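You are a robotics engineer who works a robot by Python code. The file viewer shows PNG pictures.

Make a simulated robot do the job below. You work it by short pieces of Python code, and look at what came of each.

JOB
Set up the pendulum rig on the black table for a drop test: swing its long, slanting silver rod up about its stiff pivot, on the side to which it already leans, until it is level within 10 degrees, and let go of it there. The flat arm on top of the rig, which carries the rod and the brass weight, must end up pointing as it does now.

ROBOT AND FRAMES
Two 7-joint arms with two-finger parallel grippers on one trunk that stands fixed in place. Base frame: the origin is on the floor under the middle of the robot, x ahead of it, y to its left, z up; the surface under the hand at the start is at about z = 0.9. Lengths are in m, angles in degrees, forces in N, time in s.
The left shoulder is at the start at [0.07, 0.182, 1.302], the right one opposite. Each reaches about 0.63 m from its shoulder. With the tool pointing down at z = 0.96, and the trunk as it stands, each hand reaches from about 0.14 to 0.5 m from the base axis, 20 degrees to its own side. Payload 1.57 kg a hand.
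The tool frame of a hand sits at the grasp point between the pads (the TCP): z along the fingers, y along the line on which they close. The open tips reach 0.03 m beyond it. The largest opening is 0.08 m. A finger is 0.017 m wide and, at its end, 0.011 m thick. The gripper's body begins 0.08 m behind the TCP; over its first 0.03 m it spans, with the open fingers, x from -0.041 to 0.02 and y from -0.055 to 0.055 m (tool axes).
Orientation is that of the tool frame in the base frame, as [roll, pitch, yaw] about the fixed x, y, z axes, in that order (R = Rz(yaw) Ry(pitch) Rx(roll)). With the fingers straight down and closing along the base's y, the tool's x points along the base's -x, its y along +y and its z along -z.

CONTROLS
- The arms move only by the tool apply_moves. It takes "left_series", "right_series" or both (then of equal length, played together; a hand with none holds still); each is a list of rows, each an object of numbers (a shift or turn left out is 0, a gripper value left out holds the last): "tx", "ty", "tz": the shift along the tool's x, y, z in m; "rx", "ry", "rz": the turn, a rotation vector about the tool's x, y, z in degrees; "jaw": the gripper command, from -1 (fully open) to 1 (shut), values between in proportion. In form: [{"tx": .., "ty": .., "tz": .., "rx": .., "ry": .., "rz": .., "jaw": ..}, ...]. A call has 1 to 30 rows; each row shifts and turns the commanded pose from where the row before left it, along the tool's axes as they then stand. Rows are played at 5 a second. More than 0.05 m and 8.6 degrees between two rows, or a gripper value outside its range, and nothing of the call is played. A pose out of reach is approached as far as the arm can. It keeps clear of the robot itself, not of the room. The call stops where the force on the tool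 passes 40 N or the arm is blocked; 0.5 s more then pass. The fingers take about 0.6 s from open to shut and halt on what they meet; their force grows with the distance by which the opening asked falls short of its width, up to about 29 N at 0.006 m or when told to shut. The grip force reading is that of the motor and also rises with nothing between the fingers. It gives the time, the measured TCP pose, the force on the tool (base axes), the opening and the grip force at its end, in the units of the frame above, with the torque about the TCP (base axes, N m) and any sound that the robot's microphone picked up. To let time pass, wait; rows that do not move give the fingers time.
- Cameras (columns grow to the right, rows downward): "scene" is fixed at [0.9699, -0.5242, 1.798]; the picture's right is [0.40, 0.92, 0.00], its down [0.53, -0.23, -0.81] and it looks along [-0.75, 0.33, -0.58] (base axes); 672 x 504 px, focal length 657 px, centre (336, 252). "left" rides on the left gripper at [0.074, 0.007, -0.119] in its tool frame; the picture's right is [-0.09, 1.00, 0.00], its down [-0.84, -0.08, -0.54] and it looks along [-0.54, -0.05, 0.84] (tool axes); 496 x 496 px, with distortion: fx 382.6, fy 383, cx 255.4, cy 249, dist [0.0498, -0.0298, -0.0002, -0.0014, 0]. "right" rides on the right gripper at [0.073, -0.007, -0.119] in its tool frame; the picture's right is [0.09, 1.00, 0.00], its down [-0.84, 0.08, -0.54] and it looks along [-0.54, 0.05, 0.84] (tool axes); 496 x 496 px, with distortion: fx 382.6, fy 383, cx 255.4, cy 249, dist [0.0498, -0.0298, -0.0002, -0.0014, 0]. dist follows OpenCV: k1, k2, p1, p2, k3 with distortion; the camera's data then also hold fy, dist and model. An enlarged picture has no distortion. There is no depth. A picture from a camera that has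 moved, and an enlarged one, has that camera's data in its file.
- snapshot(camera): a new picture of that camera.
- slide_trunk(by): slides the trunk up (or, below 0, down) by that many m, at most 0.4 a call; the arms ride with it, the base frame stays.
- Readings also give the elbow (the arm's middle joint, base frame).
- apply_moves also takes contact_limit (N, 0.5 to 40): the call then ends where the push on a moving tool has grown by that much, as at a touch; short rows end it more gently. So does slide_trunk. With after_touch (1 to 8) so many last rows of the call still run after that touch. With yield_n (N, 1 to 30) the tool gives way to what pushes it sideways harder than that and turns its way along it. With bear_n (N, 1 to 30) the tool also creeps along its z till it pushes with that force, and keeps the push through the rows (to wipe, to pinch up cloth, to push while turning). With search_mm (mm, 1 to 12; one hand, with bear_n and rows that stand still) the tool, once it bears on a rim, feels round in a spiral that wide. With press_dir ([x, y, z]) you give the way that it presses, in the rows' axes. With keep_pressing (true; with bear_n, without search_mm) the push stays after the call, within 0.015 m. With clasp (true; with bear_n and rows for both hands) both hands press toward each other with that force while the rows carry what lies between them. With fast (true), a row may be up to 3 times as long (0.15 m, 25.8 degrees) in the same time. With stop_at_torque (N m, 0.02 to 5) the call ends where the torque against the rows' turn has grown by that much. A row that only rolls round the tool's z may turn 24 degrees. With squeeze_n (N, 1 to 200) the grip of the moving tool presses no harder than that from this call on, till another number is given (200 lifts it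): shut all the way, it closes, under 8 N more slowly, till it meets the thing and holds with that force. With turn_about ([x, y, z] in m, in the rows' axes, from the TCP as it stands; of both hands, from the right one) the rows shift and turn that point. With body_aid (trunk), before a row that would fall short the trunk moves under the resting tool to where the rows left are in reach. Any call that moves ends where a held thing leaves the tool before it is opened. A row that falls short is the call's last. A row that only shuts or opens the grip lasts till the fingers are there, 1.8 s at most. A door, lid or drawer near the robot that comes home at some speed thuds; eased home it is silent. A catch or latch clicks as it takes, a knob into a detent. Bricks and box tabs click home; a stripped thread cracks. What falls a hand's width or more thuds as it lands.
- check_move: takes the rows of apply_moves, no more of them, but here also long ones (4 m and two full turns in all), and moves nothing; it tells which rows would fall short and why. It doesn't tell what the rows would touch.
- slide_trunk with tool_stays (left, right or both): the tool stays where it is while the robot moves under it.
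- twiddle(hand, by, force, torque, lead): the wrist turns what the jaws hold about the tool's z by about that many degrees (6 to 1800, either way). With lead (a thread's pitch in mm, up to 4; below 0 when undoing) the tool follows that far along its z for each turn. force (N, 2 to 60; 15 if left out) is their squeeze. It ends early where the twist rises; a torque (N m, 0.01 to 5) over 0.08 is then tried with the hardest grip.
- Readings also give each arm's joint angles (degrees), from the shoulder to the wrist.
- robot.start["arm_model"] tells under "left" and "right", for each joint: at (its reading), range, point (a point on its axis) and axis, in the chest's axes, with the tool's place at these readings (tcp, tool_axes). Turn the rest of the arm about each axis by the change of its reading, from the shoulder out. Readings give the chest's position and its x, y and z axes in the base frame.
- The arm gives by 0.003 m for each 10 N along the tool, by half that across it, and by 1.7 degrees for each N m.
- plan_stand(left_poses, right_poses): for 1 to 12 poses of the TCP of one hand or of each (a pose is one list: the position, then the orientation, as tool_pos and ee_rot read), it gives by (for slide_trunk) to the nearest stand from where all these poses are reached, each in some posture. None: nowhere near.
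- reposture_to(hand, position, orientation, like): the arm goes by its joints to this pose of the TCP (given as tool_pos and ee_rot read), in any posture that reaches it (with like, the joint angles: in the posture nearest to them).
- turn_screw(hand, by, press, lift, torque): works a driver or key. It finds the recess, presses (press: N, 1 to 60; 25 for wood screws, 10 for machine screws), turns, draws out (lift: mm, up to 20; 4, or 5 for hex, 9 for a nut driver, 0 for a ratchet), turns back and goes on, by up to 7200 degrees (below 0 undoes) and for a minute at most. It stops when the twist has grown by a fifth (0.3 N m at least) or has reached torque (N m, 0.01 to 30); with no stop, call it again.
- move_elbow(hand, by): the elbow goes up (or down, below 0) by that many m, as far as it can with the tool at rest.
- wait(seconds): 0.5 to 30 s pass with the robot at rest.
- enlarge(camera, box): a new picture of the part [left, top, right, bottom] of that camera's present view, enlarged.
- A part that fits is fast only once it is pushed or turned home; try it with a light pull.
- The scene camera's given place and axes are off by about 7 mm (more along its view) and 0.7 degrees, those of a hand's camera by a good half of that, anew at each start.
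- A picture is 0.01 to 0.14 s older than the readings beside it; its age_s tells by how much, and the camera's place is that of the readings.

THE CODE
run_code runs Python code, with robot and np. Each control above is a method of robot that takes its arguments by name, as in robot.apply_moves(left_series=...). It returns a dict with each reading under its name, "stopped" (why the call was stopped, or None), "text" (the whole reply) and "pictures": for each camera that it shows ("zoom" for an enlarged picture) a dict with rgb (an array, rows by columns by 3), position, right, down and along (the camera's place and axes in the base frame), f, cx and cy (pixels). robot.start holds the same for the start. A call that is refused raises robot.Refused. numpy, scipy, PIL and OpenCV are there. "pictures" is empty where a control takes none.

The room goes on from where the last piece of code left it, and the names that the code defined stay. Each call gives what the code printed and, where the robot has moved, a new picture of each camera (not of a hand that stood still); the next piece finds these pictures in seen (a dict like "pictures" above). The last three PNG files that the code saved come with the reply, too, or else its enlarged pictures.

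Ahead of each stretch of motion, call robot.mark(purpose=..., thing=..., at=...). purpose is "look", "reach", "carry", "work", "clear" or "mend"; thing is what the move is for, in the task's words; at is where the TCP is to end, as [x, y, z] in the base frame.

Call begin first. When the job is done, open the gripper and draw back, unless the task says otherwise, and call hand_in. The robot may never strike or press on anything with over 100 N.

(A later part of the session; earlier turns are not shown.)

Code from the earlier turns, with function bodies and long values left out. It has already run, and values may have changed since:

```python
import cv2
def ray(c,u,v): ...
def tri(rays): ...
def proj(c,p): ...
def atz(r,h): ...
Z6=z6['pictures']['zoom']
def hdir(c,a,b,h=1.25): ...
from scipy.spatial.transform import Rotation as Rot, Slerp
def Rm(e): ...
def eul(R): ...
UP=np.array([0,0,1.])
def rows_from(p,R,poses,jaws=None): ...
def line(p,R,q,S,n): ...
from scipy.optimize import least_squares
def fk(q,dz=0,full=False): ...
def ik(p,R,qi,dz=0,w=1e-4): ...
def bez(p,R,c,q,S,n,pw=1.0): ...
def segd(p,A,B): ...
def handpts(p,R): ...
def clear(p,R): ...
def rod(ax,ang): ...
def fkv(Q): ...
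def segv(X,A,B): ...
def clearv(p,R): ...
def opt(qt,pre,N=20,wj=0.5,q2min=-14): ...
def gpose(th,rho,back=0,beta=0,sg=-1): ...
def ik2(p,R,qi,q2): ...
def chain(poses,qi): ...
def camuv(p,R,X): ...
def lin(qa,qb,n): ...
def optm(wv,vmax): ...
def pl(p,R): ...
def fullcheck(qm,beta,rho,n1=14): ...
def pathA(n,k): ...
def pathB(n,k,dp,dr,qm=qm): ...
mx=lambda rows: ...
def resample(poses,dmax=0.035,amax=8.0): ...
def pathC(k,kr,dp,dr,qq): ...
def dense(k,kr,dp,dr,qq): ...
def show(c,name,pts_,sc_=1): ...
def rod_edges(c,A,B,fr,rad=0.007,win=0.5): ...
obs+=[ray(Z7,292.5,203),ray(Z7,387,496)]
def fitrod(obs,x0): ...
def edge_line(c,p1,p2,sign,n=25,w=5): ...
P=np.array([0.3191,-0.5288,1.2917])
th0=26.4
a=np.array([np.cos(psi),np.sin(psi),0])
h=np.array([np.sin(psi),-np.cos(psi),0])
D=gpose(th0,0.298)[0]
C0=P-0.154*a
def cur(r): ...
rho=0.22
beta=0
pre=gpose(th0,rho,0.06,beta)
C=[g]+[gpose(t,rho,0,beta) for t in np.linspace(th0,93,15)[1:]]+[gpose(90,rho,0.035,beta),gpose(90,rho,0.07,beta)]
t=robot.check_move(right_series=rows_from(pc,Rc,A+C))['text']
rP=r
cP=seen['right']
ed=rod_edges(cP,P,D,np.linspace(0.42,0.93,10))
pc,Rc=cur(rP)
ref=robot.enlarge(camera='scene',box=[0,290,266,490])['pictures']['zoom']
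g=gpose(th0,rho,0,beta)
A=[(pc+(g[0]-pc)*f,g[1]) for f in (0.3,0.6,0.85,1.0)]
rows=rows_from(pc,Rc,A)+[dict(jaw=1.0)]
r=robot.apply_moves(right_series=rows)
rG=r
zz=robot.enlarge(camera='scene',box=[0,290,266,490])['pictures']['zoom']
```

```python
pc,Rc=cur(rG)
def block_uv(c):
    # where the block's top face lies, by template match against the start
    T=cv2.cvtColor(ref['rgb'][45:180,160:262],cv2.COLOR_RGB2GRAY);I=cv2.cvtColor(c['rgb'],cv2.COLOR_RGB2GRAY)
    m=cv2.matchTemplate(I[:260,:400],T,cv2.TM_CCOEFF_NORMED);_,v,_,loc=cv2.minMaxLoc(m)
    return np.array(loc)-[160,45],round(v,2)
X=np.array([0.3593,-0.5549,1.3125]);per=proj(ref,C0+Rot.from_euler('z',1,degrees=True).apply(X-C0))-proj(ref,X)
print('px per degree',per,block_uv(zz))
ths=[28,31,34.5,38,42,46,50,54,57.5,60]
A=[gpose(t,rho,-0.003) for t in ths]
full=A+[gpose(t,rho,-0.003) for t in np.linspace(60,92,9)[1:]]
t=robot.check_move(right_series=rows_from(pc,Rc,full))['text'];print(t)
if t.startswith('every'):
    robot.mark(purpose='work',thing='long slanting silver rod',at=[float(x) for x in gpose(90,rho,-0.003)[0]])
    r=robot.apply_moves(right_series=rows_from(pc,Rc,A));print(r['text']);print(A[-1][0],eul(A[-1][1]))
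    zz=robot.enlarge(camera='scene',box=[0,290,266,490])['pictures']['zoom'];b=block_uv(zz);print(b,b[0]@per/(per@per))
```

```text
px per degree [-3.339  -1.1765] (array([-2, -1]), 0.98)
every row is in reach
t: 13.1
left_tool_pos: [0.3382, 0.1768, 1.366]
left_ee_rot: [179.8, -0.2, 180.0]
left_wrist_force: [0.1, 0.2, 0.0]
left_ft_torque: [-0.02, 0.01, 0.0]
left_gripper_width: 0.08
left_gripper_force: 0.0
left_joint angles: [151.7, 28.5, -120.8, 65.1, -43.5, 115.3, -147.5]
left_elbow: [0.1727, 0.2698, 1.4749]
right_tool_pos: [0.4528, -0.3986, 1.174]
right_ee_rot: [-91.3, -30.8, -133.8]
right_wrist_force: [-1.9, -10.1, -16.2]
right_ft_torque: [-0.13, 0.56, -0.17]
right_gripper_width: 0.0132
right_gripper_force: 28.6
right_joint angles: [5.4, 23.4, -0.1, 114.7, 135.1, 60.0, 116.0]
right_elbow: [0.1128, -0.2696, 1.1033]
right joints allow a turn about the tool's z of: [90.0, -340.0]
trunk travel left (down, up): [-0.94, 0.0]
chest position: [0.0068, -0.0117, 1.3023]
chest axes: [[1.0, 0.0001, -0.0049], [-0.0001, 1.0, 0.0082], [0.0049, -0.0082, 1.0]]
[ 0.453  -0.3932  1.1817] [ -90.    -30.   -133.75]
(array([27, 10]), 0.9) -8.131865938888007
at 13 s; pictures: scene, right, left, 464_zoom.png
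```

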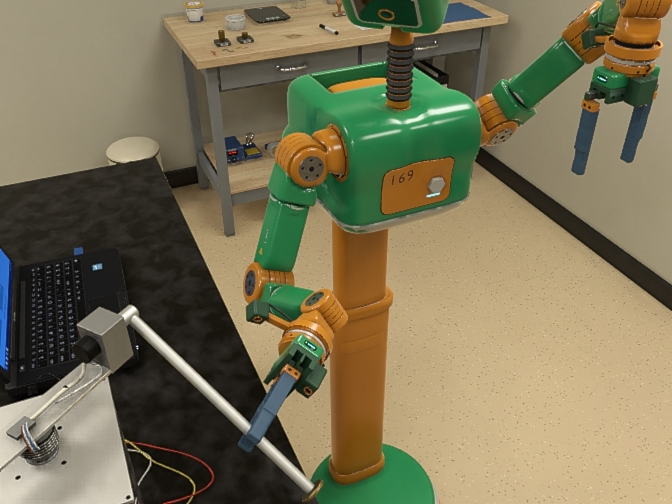

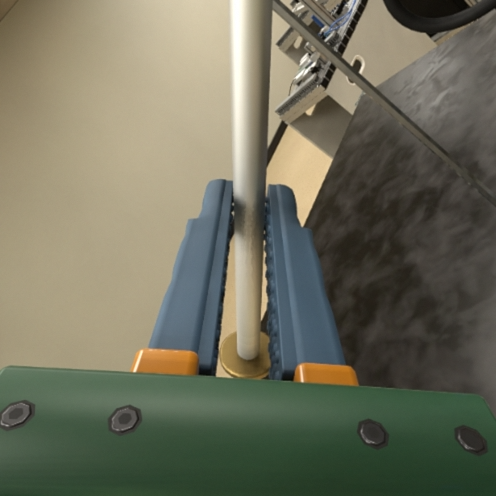

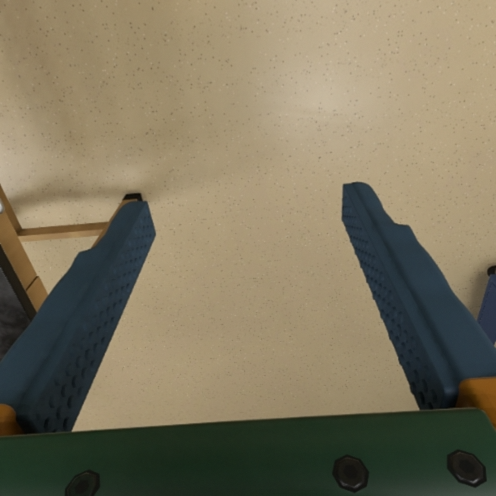

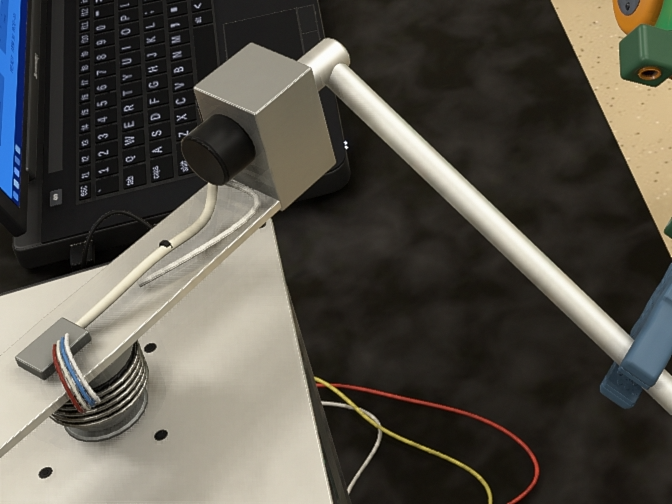

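```python
r1=r;c1=seen['right'];s1=seen['scene']
def state(dpsi,th):
    Rz=Rot.from_euler('z',dpsi,degrees=True).as_matrix();t=np.radians(th)
    return C0+Rz@(P-C0),Rz@(np.sin(t)*h-np.cos(t)*UP),Rz@a
def fitstate(views,x0,fix=None):
    x=np.array(x0,float)
    for it in range(3):
        Pn,u,_=state(*x);ob=[]
        for c,fr in views:
            ob+=[ray(c,*e[1]) for e in rod_edges(c,Pn,Pn+0.298*u,fr) if 0.012<e[2]<0.0155]
        def f(y):
            Pn,u,_=state(*y)
            return [((o-Pn)@np.cross(d,u))/np.linalg.norm(np.cross(d,u))*1000 for o,d in ob]+([(y[0]-fix)*3] if fix is not None else [])
        rr=least_squares(f,x,loss='soft_l1');x=rr.x
    return x,len(ob),np.abs(rr.fun).max()
print('block corner',hdir(zz,(257,110),(310,69),1.3125),hdir(ref,(232,103),(279,56),1.3125))
print('arm edge',hdir(zz,(0,447),(278,201),1.255),hdir(ref,(0,470),(255,188),1.255))
x1,n,e=fitstate([(zz,np.linspace(0.1,0.65,14)),(c1,np.linspace(0.52,0.66,6))],[-8,54],fix=-8.1);print(x1,n,e)
def inhand(x,r):
    Pn,u,an=state(*x);p,R=cur(r);ut=R.T@u;q=R.T@(Pn-p);s_=-q[0]/ut[0]
    return s_,q+s_*ut,ut
print('rho, rod at TCP plane, dir',inhand(x1,r1),inhand([0.65,26.4],rG))
Pn,u,an=state(*x1);print(proj(c1,Pn+0.298*u),proj(s1,Pn+0.298*u))
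zf=robot.enlarge(camera='scene',box=[205,385,345,490])
zh=robot.enlarge(camera='right',box=[150,150,350,400])
```

```text
block corner (array([ 0.383 , -0.545 ,  1.3125]), array([ 0.3648, -0.5199,  1.3125]), np.float64(125.87), np.float64(0.031)) (array([ 0.374 , -0.5543,  1.3125]), array([ 0.3502, -0.5312,  1.3125]), np.float64(135.86), np.float64(0.0332))
arm edge (array([ 0.4715, -0.6644,  1.255 ]), array([ 0.3796, -0.5469,  1.255 ]), np.float64(128.03), np.float64(0.1492)) (array([ 0.4828, -0.6646,  1.255 ]), array([ 0.367 , -0.5553,  1.255 ]), np.float64(136.65), np.float64(0.1592))
[-8.3221 55.1315] 17 4.819643984349584
rho, rod at TCP plane, dir (np.float64(0.20333058008103086), array([ 0.    , -0.0021,  0.0192]), array([-0.9901,  0.0726,  0.1197])) (np.float64(0.22041201975281943), array([ 0.    , -0.0013, -0.0027]), array([-1.    , -0.0035, -0.0031]))
[247.8489 355.9646] [311.1017 489.2912]
at 13 s; pictures: 466_zoom.png, 467_zoom.png
```

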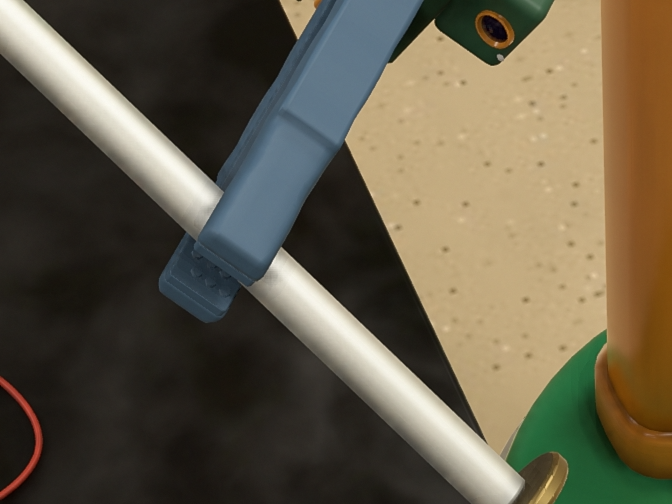

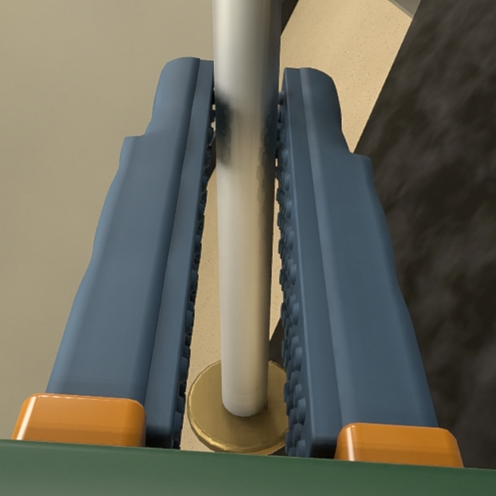

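```python
pc,Rc=cur(r1)
cmd_p=A[-1][0]+np.array([-0.0003,0.0019,0]);cmd_R=A[-1][1]
Pn,u,an=state(*x1)
y=np.cross(Rc[:,2],-u);y/=np.linalg.norm(y);Ru=np.column_stack([np.cross(y,Rc[:,2]),y,Rc[:,2]])
Rh=Slerp([0,1],Rot.from_matrix([Rc,Ru]))(0.5).as_matrix()
tp=pc+(cmd_p-pc)*0.1
rows=rows_from(cmd_p,cmd_R,line(cmd_p,cmd_R,tp,Rh,2));print(rows)
robot.mark(purpose='mend',thing='long slanting silver rod',at=[float(x) for x in tp])
r=robot.apply_moves(right_series=rows);print(r['text']);print(tp,eul(Rh))
cmd_p,cmd_R=tp,Rh
zz=robot.enlarge(camera='scene',box=[0,290,266,490])['pictures']['zoom'];b=block_uv(zz);print(b,b[0]@per/(per@per))
```

```text
[{'tx': 0.0002875859737561083, 'ty': 0.004167075204847416, 'tz': 0.0022840406366138955, 'rx': -0.6630723020958663, 'ry': 0.013968945509664306, 'rz': -1.4484106919427342}, {'tx': 0.00018193734280346448, 'ty': 0.00414629709749357, 'tz': 0.0023322054513848843, 'rx': -0.6630723020958655, 'ry': 0.013968945509662252, 'rz': -1.448410691942732}]
t: 14.0
left_tool_pos: [0.3369, 0.1815, 1.3656]
left_ee_rot: [-180.0, -0.1, 179.9]
left_wrist_force: [-0.7, 0.7, -0.5]
left_ft_torque: [0.01, 0.01, -0.01]
left_gripper_width: 0.08
left_gripper_force: 0.0
left_joint angles: [151.2, 27.4, -120.7, 64.5, -43.3, 115.2, -147.1]
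left_elbow: [0.176, 0.2661, 1.4751]
right_tool_pos: [0.4524, -0.3983, 1.1739]
right_ee_rot: [-91.4, -33.5, -133.8]
right_wrist_force: [-0.5, -0.2, -4.2]
right_ft_torque: [-0.27, 0.29, -0.08]
right_gripper_width: 0.0126
right_gripper_force: 28.9
right_joint angles: [5.6, 25.8, -0.5, 113.0, 136.2, 60.2, 115.8]
right_elbow: [0.1133, -0.2769, 1.1083]
right joints allow a turn about the tool's z of: [100.0, -340.0]
trunk travel left (down, up): [-0.94, 0.0]
chest position: [0.0033, -0.0012, 1.3027]
chest axes: [[1.0, 0.0008, -0.0026], [-0.0008, 1.0, 0.0017], [0.0026, -0.0017, 1.0]]
[ 0.4528 -0.3979  1.1748] [ -91.3299  -32.8969 -133.7433]
(array([27,  9]), 0.9) -8.037993673446516
at 14 s; pictures: scene, left, 469_zoom.png
```

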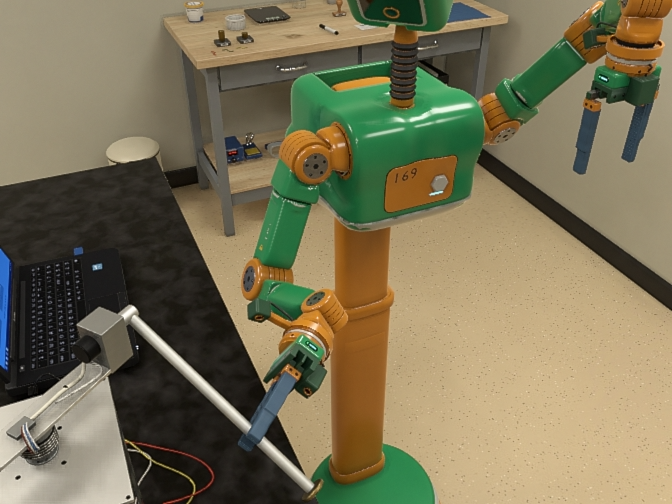

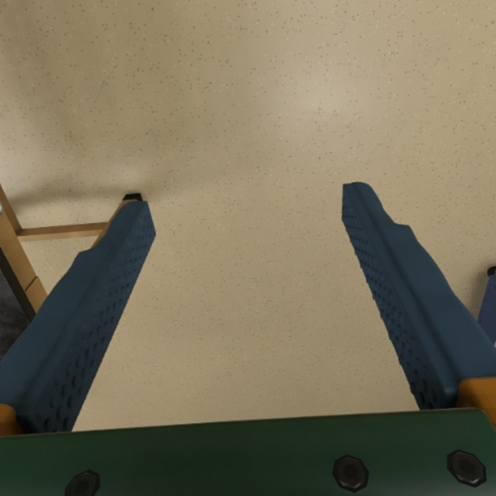

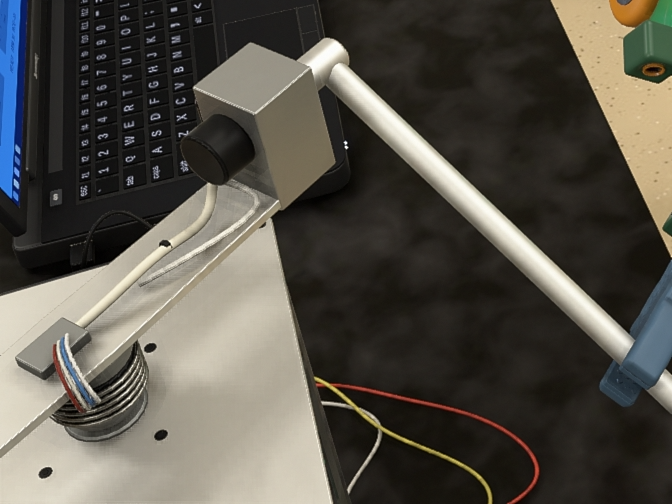

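```python
r2=r;pc,Rc=cur(r2)
y=np.cross(Rc[:,2],-u);y/=np.linalg.norm(y);Ru=np.column_stack([np.cross(y,Rc[:,2]),y,Rc[:,2]])
p1=pc+0.0005*y;p2=p1+0.027*Ru[:,2]
poses=[(p1,Ru),(p1,Ru),(p1+(p2-p1)*0.5,Ru),(p2,Ru),(p2,Ru)]
rows=rows_from(cmd_p,cmd_R,poses,[0.2,0.2,0.2,0.2,0.2])
rows[1]=dict(jaw=0.2);rows[4]=dict(jaw=1.0)
robot.mark(purpose='mend',thing='long slanting silver rod',at=[float(x) for x in p2])
r=robot.apply_moves(right_series=rows);print(r['text']);print(p2,eul(Ru))
cmd_p,cmd_R=p2,Ru
zz=robot.enlarge(camera='scene',box=[0,290,266,490])['pictures']['zoom'];b=block_uv(zz);print(b,b[0]@per/(per@per))
```

```text
t: 15.6
left_tool_pos: [0.3368, 0.1827, 1.3656]
left_ee_rot: [-179.9, -0.1, 179.9]
left_wrist_force: [0.1, -0.9, -0.1]
left_ft_torque: [0.0, 0.0, 0.0]
left_gripper_width: 0.08
left_gripper_force: 0.0
left_joint angles: [151.2, 27.2, -120.6, 64.3, -43.2, 115.2, -147.1]
left_elbow: [0.1778, 0.2634, 1.4782]
right_tool_pos: [0.4707, -0.4173, 1.1733]
right_ee_rot: [-90.9, -34.9, -133.7]
right_wrist_force: [0.4, 0.6, 1.3]
right_ft_torque: [-0.05, 0.1, -0.01]
right_gripper_width: 0.0124
right_gripper_force: 29.0
right_joint angles: [10.0, 27.8, 0.1, 104.9, 137.9, 55.6, 116.2]
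right_elbow: [0.127, -0.2862, 1.1141]
right joints allow a turn about the tool's z of: [110.0, -340.0]
trunk travel left (down, up): [-0.94, 0.0]
chest position: [0.0024, -0.0006, 1.3037]
chest axes: [[1.0, 0.0, -0.0018], [0.0, 1.0, 0.0], [0.0018, 0.0, 1.0]]
[ 0.4714 -0.4174  1.1729] [ -91.4249  -34.9828 -133.7558]
(array([27,  9]), 0.9) -8.037993673446516
at 16 s; pictures: scene, right, 472_zoom.png
```

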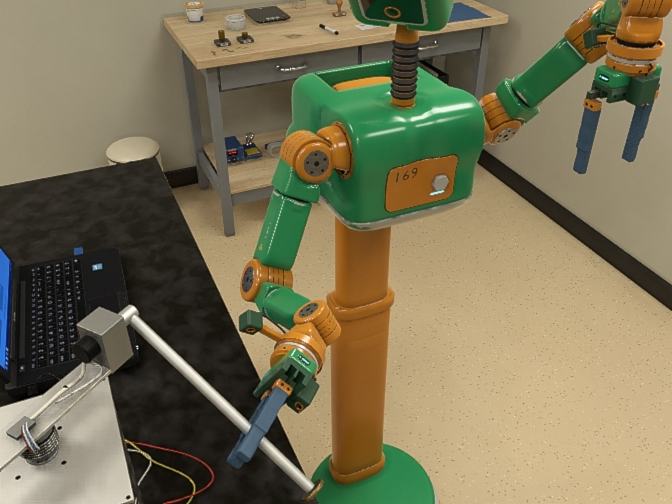

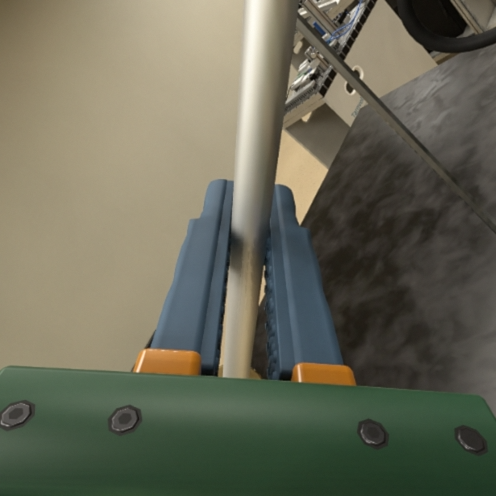

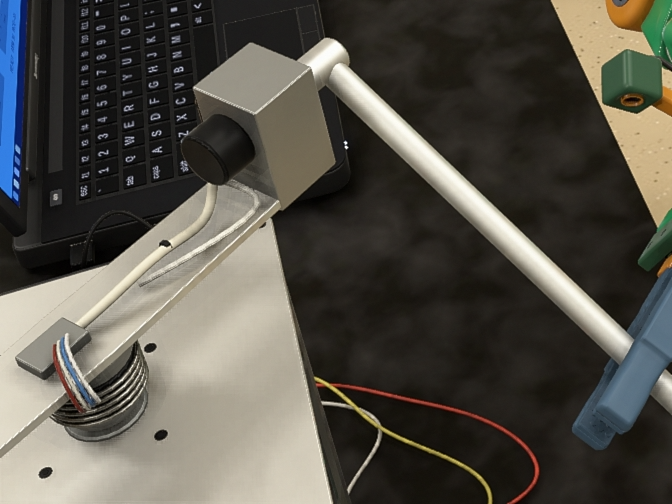

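```python
r3=r
def frame(dpsi,th):
    Pn,u,an=state(dpsi,th);return Pn,np.column_stack([u,np.cross(an,u),an])
def carry(x_from,p,R,x_to):
    o1,F1=frame(*x_from);o2,F2=frame(*x_to);T=F2@F1.T
    return o2+T@(p-o1),T@R
xs=np.array([-8.2,55.1]);print(inhand(xs,r3))
ths=[57,59.5,62.5,66,69.5,73,76.5,80,83.5,86.5,89,91,92,90.2]
def sm(f): f=np.clip(f,0,1);return f*f*(3-2*f)
XS=[(xs[0]*(1-sm((t-58)/33)) if i<len(ths)-1 else 0.0,t) for i,t in enumerate(ths)]
A=[carry(xs,cmd_p,cmd_R,x) for x in XS]
rows=rows_from(cmd_p,cmd_R,A);print(mx(rows))
out=(A[-1][0]-0.07*A[-1][1][:,2],A[-1][1])
t=robot.check_move(right_series=rows_from(cmd_p,cmd_R,A+[out]))['text'];print(t)
if t.startswith('every'):
    robot.mark(purpose='work',thing='long slanting silver rod',at=[float(x) for x in A[-1][0]])
    r=robot.apply_moves(right_series=rows);print(r['text']);print(A[-1][0],eul(A[-1][1]))
    cmd_p,cmd_R=A[-1]
    zz=robot.enlarge(camera='scene',box=[0,290,266,490])['pictures']['zoom'];b=block_uv(zz);print(b,b[0]@per/(per@per))
```

```text
(np.float64(0.20315686987487594), array([ 0.    , -0.0025, -0.0071]), array([-0.993 ,  0.003 ,  0.1177]))
(np.float64(0.012951715000993302), np.float64(3.7333358916662647))
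every row is in reach
t: 18.9
left_tool_pos: [0.3374, 0.1782, 1.3671]
left_ee_rot: [179.9, -0.2, 179.9]
left_wrist_force: [-0.2, 1.0, 0.1]
left_ft_torque: [0.02, 0.02, -0.02]
left_gripper_width: 0.08
left_gripper_force: 0.1
left_joint angles: [151.7, 28.0, -120.7, 64.8, -43.4, 115.4, -147.3]
left_elbow: [0.1761, 0.2691, 1.4746]
right_tool_pos: [0.4673, -0.3889, 1.2851]
right_ee_rot: [-86.7, -0.6, -126.9]
right_wrist_force: [-1.4, -4.4, -12.7]
right_ft_torque: [-0.41, 0.17, -0.1]
right_gripper_width: 0.0124
right_gripper_force: 28.6
right_joint angles: [20.4, 24.4, 7.4, 124.2, 157.1, 64.5, 119.5]
right_elbow: [0.1636, -0.2751, 1.1256]
right joints allow a turn about the tool's z of: [100.0, -330.0]
trunk travel left (down, up): [-0.94, 0.0]
chest position: [0.0051, -0.0066, 1.3027]
chest axes: [[1.0, 0.0003, -0.0043], [-0.0002, 1.0, 0.0053], [0.0043, -0.0053, 1.0]]
[ 0.4662 -0.3864  1.2903] [ -86.7239   -0.1584 -127.0438]
(array([-6,  0]), 0.97) 1.5984762854384702
at 19 s; pictures: scene, right, left, 476_zoom.png
```

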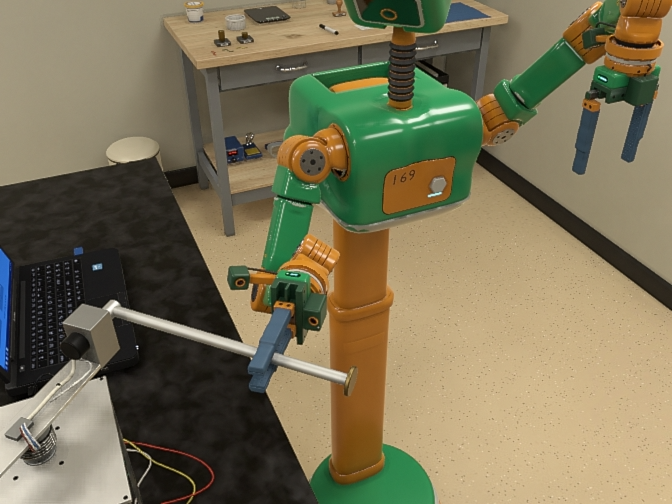

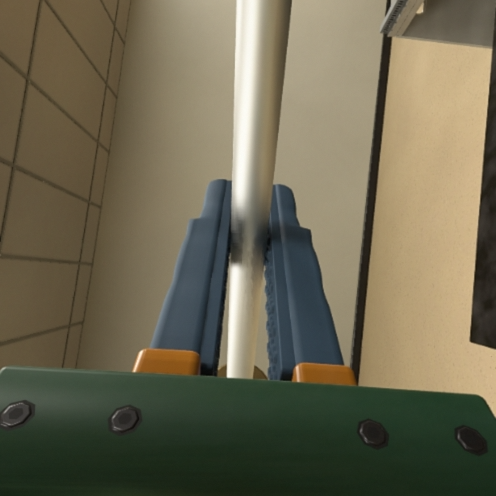

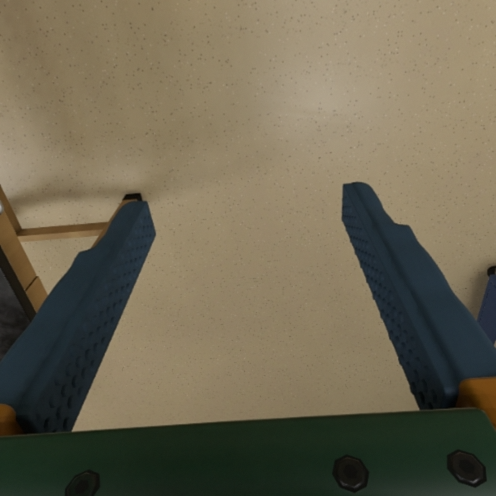

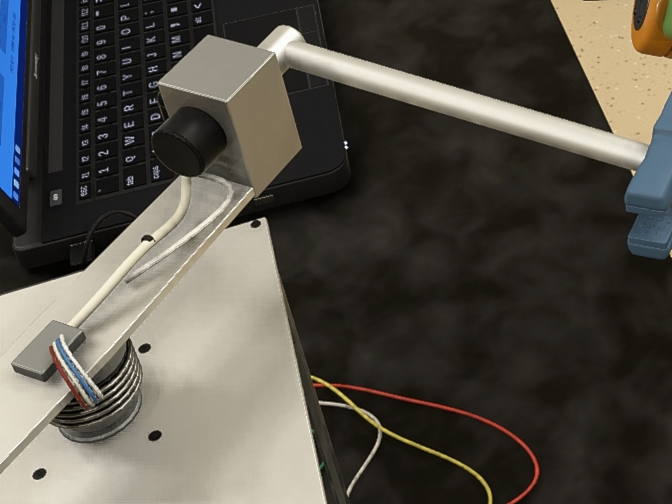

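```python
r4=r;pc,Rc=cur(r4)
def plate_uv(c):
    T=cv2.cvtColor(ref['rgb'][400:495,20:190],cv2.COLOR_RGB2GRAY)[30:,:];I=cv2.cvtColor(c['rgb'],cv2.COLOR_RGB2GRAY)
    m=cv2.matchTemplate(I[400:,:260],T,cv2.TM_CCOEFF_NORMED);_,v,_,loc=cv2.minMaxLoc(m)
    return np.array(loc)-[20,30],round(v,2)
print('plate',plate_uv(zz))
tp=np.array([0.4668,-0.3868,1.2820]);tR=Slerp([0,1],Rot.from_matrix([cmd_R,Rc]))(1.0).as_matrix()
rows=rows_from(cmd_p,cmd_R,line(cmd_p,cmd_R,tp,tR,4))
robot.mark(purpose='work',thing='long slanting silver rod',at=[float(x) for x in tp])
r=robot.apply_moves(right_series=rows);print(r['text']);cmd_p,cmd_R=tp,tR
zz=robot.enlarge(camera='scene',box=[0,290,266,490])['pictures']['zoom'];b=block_uv(zz);print(b,b[0]@per/(per@per),'plate',plate_uv(zz))
```

```text
plate (array([-6,  1]), 0.98)
t: 19.9
left_tool_pos: [0.3364, 0.1811, 1.3652]
left_ee_rot: [-180.0, -0.1, 179.9]
left_wrist_force: [0.7, 0.1, 0.4]
left_ft_torque: [-0.03, 0.0, 0.02]
left_gripper_width: 0.08
left_gripper_force: 0.1
left_joint angles: [151.2, 27.1, -120.5, 64.3, -43.2, 115.2, -147.0]
left_elbow: [0.1756, 0.2656, 1.4755]
right_tool_pos: [0.4647, -0.3867, 1.283]
right_ee_rot: [-86.7, -1.0, -126.7]
right_wrist_force: [-0.2, -0.8, 2.3]
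right_ft_torque: [-0.2, 0.27, 0.06]
right_gripper_width: 0.0124
right_gripper_force: 29.1
right_joint angles: [19.3, 24.5, 8.1, 123.0, 157.3, 62.6, 119.9]
right_elbow: [0.1561, -0.2755, 1.1242]
right joints allow a turn about the tool's z of: [90.0, -340.0]
trunk travel left (down, up): [-0.94, 0.0]
chest position: [0.0019, -0.001, 1.3027]
chest axes: [[1.0, 0.0003, -0.0017], [-0.0003, 1.0, 0.0002], [0.0017, -0.0002, 1.0]]
(array([0, 0]), 0.99) 0.0 plate (array([1, 0]), 0.98)
at 20 s; pictures: scene, 479_zoom.png
```

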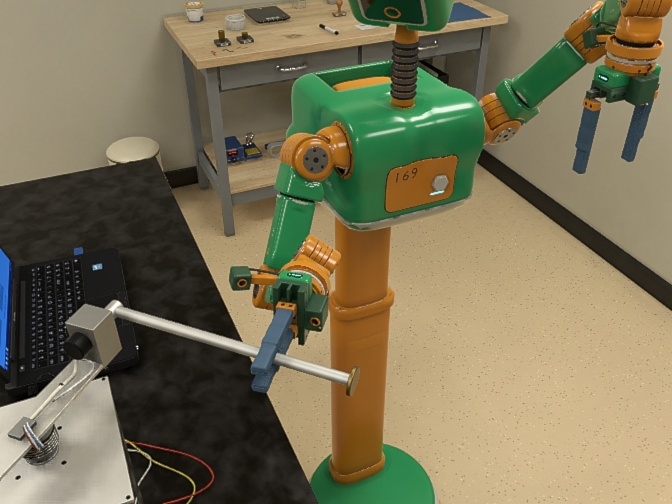

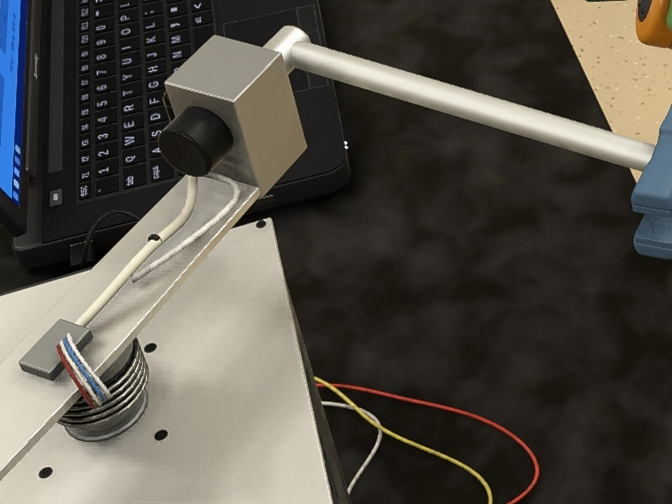

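```python
r5=r
zr=robot.enlarge(camera='scene',box=[60,240,380,480])['pictures']['zoom']
print(fitstate([(zr,np.r_[np.linspace(0.1,0.58,12),np.linspace(0.8,0.94,4)])],[0,89],fix=0.0))
zt=cmd_R[:,2]
for back,dn in ((0.11,0.07),(0.12,0.10),(0.10,0.0),(0.10,0.05)):
    e=cmd_p-back*zt-dn*UP
    OUT=line(cmd_p,cmd_R,cmd_p-0.045*zt,cmd_R,2)+bez(cmd_p-0.045*zt,cmd_R,cmd_p-0.085*zt,e,cmd_R,4)
    print(back,dn,e,robot.check_move(right_series=rows_from(cmd_p,cmd_R,OUT))['text'])
```

```text
(array([ 0.0037, 87.6079]), 12, np.float64(0.3102083746596028))
0.11 0.07 [ 0.3789 -0.3209  1.2057] every row is in reach
0.12 0.1 [ 0.371  -0.3149  1.1751] every row is in reach
0.1 0.0 [ 0.3869 -0.3269  1.2762] right hand would fall short: row 5, 6 (row 5: joint 4 at its end (1 is at the shoulder); short by 0.014 m and 0.0 degrees; the last pose is in reach with the trunk moved by -0.15 m; with body_aid the robot looks for a place from which the rows are in reach)
0.1 0.05 [ 0.3869 -0.3269  1.2262] every row is in reach
at 20 s; pictures: scene, 481_zoom.png
```

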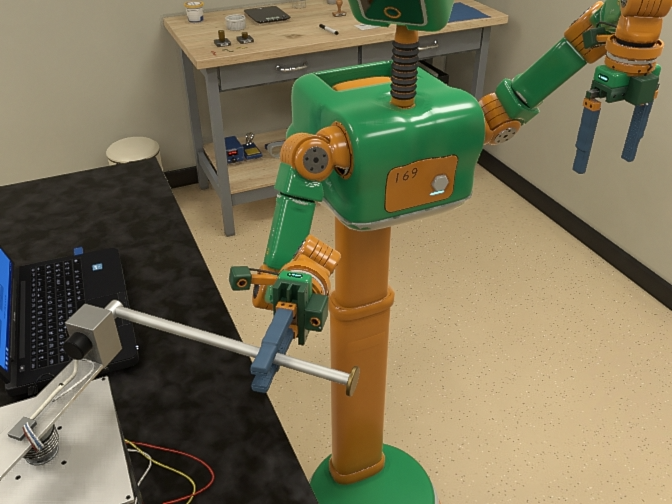

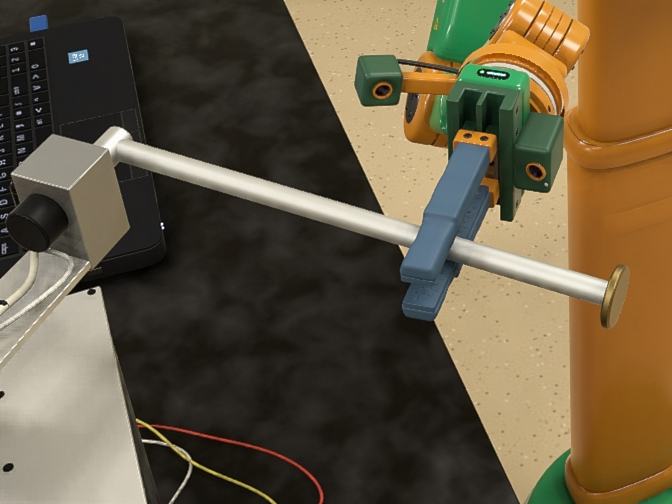

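```python
e=cmd_p-0.12*zt-0.08*UP
OUT=[(cmd_p-0.02*zt,cmd_R),(cmd_p-0.05*zt,cmd_R)]+bez(cmd_p-0.05*zt,cmd_R,cmd_p-0.085*zt,e,cmd_R,4)
rows=[dict(jaw=-1.0)]+rows_from(cmd_p,cmd_R,OUT)
t=robot.check_move(right_series=rows)['text'];print(t,mx(rows[1:]))
if t.startswith('every'):
    robot.mark(purpose='clear',thing='long slanting silver rod',at=[float(x) for x in e])
    r=robot.apply_moves(right_series=rows);print(r['text'])
    zz=robot.enlarge(camera='scene',box=[0,290,266,490])['pictures']['zoom'];b=block_uv(zz);print(b,b[0]@per/(per@per),'plate',plate_uv(zz))
    zr=robot.enlarge(camera='scene',box=[60,240,380,480])['pictures']['zoom']
    print(fitstate([(zr,np.linspace(0.1,0.94,20))],[0,87.6],fix=b[0]@per/(per@per)))
```

```text
right hand would fall short: row 6 (row 6: joint 4 at its end (1 is at the shoulder); short by 0.021 m and 0.0 degrees; another posture of the arm reaches the last pose; with body_aid the robot looks for a place from which the rows are in reach) (np.float64(0.04002201977152234), np.float64(1.3711019941133806e-14))
at 20 s; pictures: scene
```

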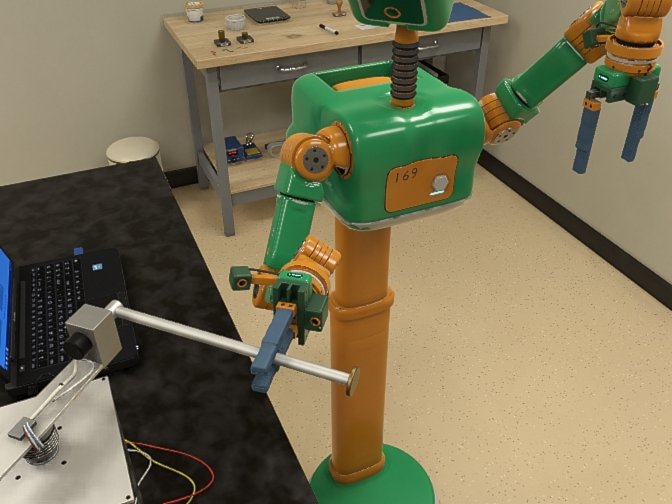

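```python
for back,dn,cb in ((0.11,0.10,0.075),(0.10,0.09,0.07),(0.09,0.09,0.07)):
    e=cmd_p-back*zt-dn*UP
    OUT=[(cmd_p-0.02*zt,cmd_R),(cmd_p-0.048*zt,cmd_R)]+bez(cmd_p-0.048*zt,cmd_R,cmd_p-cb*zt-0.01*UP,e,cmd_R,4)
    rows=[dict(jaw=-1.0)]+rows_from(cmd_p,cmd_R,OUT)
    t=robot.check_move(right_series=rows)['text'];print(t,mx(rows[1:]))
    if t.startswith('every'): break
if t.startswith('every'):
    robot.mark(purpose='clear',thing='long slanting silver rod',at=[float(x) for x in e])
    r=robot.apply_moves(right_series=rows);print(r['text'])
    zz=robot.enlarge(camera='scene',box=[0,290,266,490])['pictures']['zoom'];b=block_uv(zz);print(b,b[0]@per/(per@per),'plate',plate_uv(zz))
    zr=robot.enlarge(camera='scene',box=[60,240,380,480])['pictures']['zoom']
    print(fitstate([(zr,np.linspace(0.1,0.94,20))],[0,87.6],fix=b[0]@per/(per@per)))
```

```text
every row is in reach (np.float64(0.04435406164191656), np.float64(1.3711019941133806e-14))
t: 22.9
left_tool_pos: [0.337, 0.1808, 1.3652]
left_ee_rot: [-179.9, -0.1, 179.9]
left_wrist_force: [0.3, -0.8, 0.2]
left_ft_torque: [0.03, -0.02, -0.02]
left_gripper_width: 0.08
left_gripper_force: 0.1
left_joint angles: [151.0, 27.1, -120.6, 64.0, -43.3, 115.2, -147.2]
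left_elbow: [0.1788, 0.2627, 1.4737]
right_tool_pos: [0.3782, -0.3218, 1.176]
right_ee_rot: [-86.4, -0.7, -126.6]
right_wrist_force: [0.7, 0.9, -0.1]
right_ft_torque: [0.0, 0.02, 0.03]
right_gripper_width: 0.0801
right_gripper_force: 0.0
right_joint angles: [-19.4, 5.5, 1.8, 136.8, 121.5, 44.7, 143.2]
right_elbow: [0.0234, -0.2018, 1.0913]
right joints allow a turn about the tool's z of: [40.0, -360.0]
trunk travel left (down, up): [-0.94, 0.0]
chest position: [0.0016, -0.0008, 1.3028]
chest axes: [[1.0, 0.0, -0.0015], [0.0, 1.0, 0.0], [0.0015, 0.0, 1.0]]
(array([1, 0]), 0.99) -0.26641271423974505 plate (array([ 1, -1]), 0.98)
(array([-0.2616, 87.9222]), 13, np.float64(4.213273240443072))
at 23 s; pictures: scene, right, 491_zoom.png, 492_zoom.png
```

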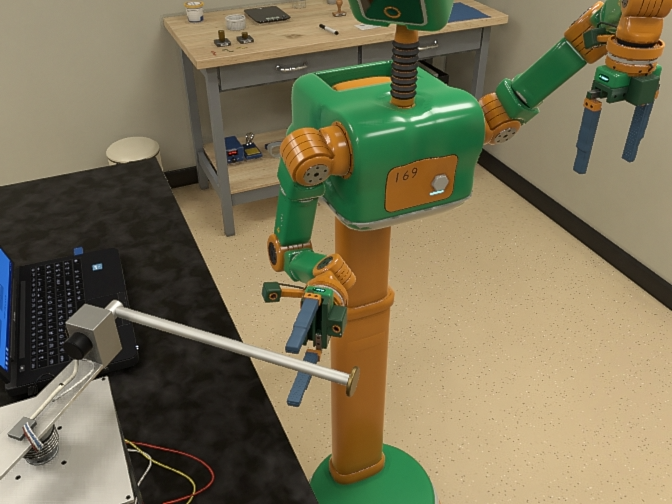

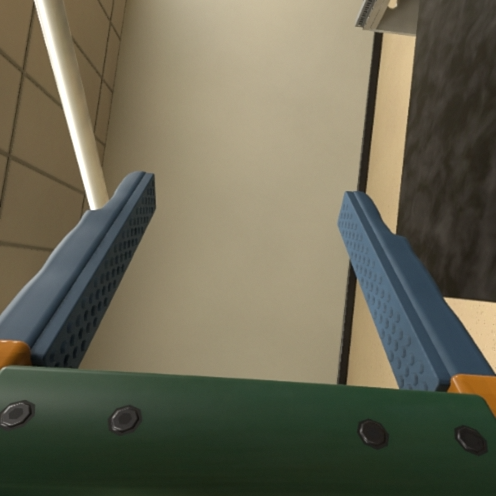

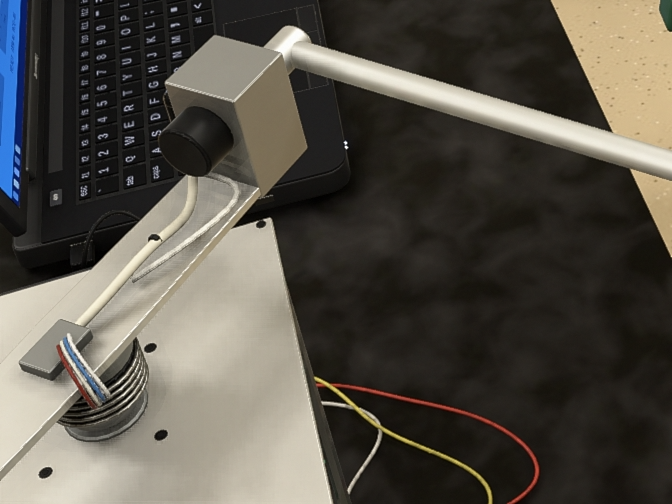

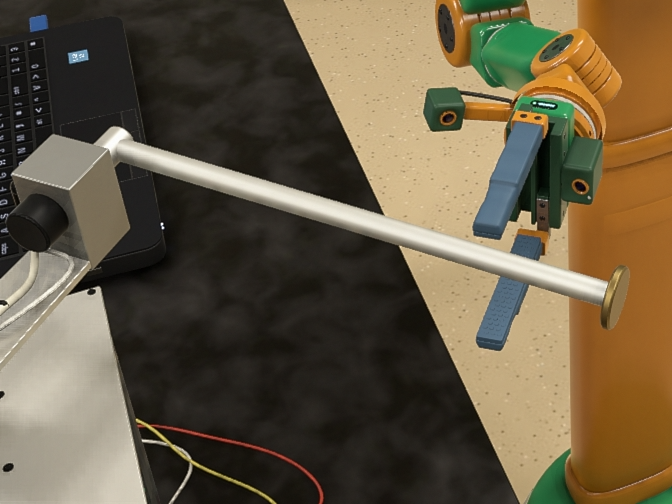

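```python
robot.wait(seconds=3)
zz=robot.enlarge(camera='scene',box=[0,290,266,490])['pictures']['zoom'];b=block_uv(zz);print(b,b[0]@per/(per@per),'plate',plate_uv(zz))
zr2=robot.enlarge(camera='scene',box=[60,240,380,480])['pictures']['zoom']
print(fitstate([(zr2,np.linspace(0.1,0.6,14))],[0,87.6],fix=b[0]@per/(per@per)))
m=cv2.matchTemplate(zr2['rgb'][230:370,550:672],zr['rgb'][258:335,580:640],cv2.TM_CCOEFF_NORMED);print('disc shift px',np.array(cv2.minMaxLoc(m)[3])-[30,28])
```

```text
(array([1, 0]), 0.99) -0.26641271423974505 plate (array([ 1, -1]), 0.98)
(array([-0.2634, 87.793 ]), 14, np.float64(0.30423003756578926))
disc shift px [0 0]
at 26 s; pictures: scene, 495_zoom.png, 496_zoom.png
```

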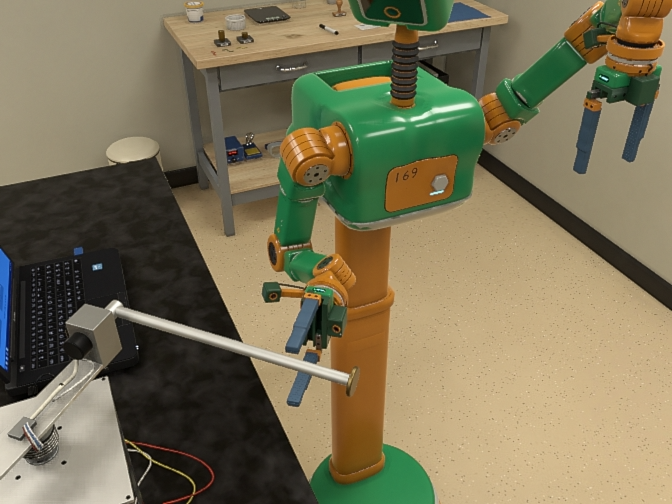

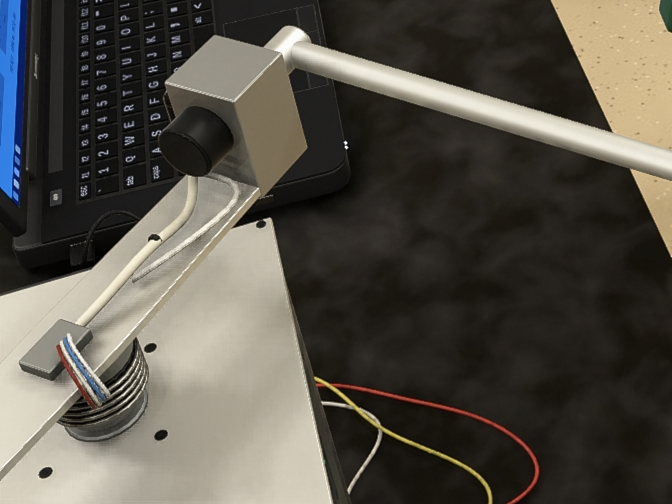

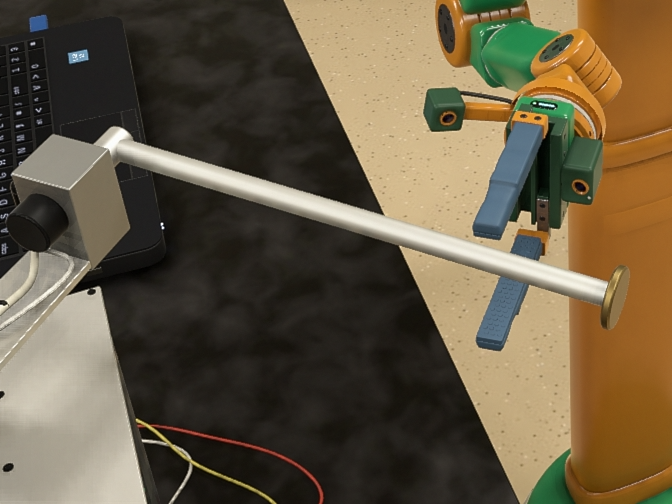

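Request:
hand_in()

```text
Handed in.
```

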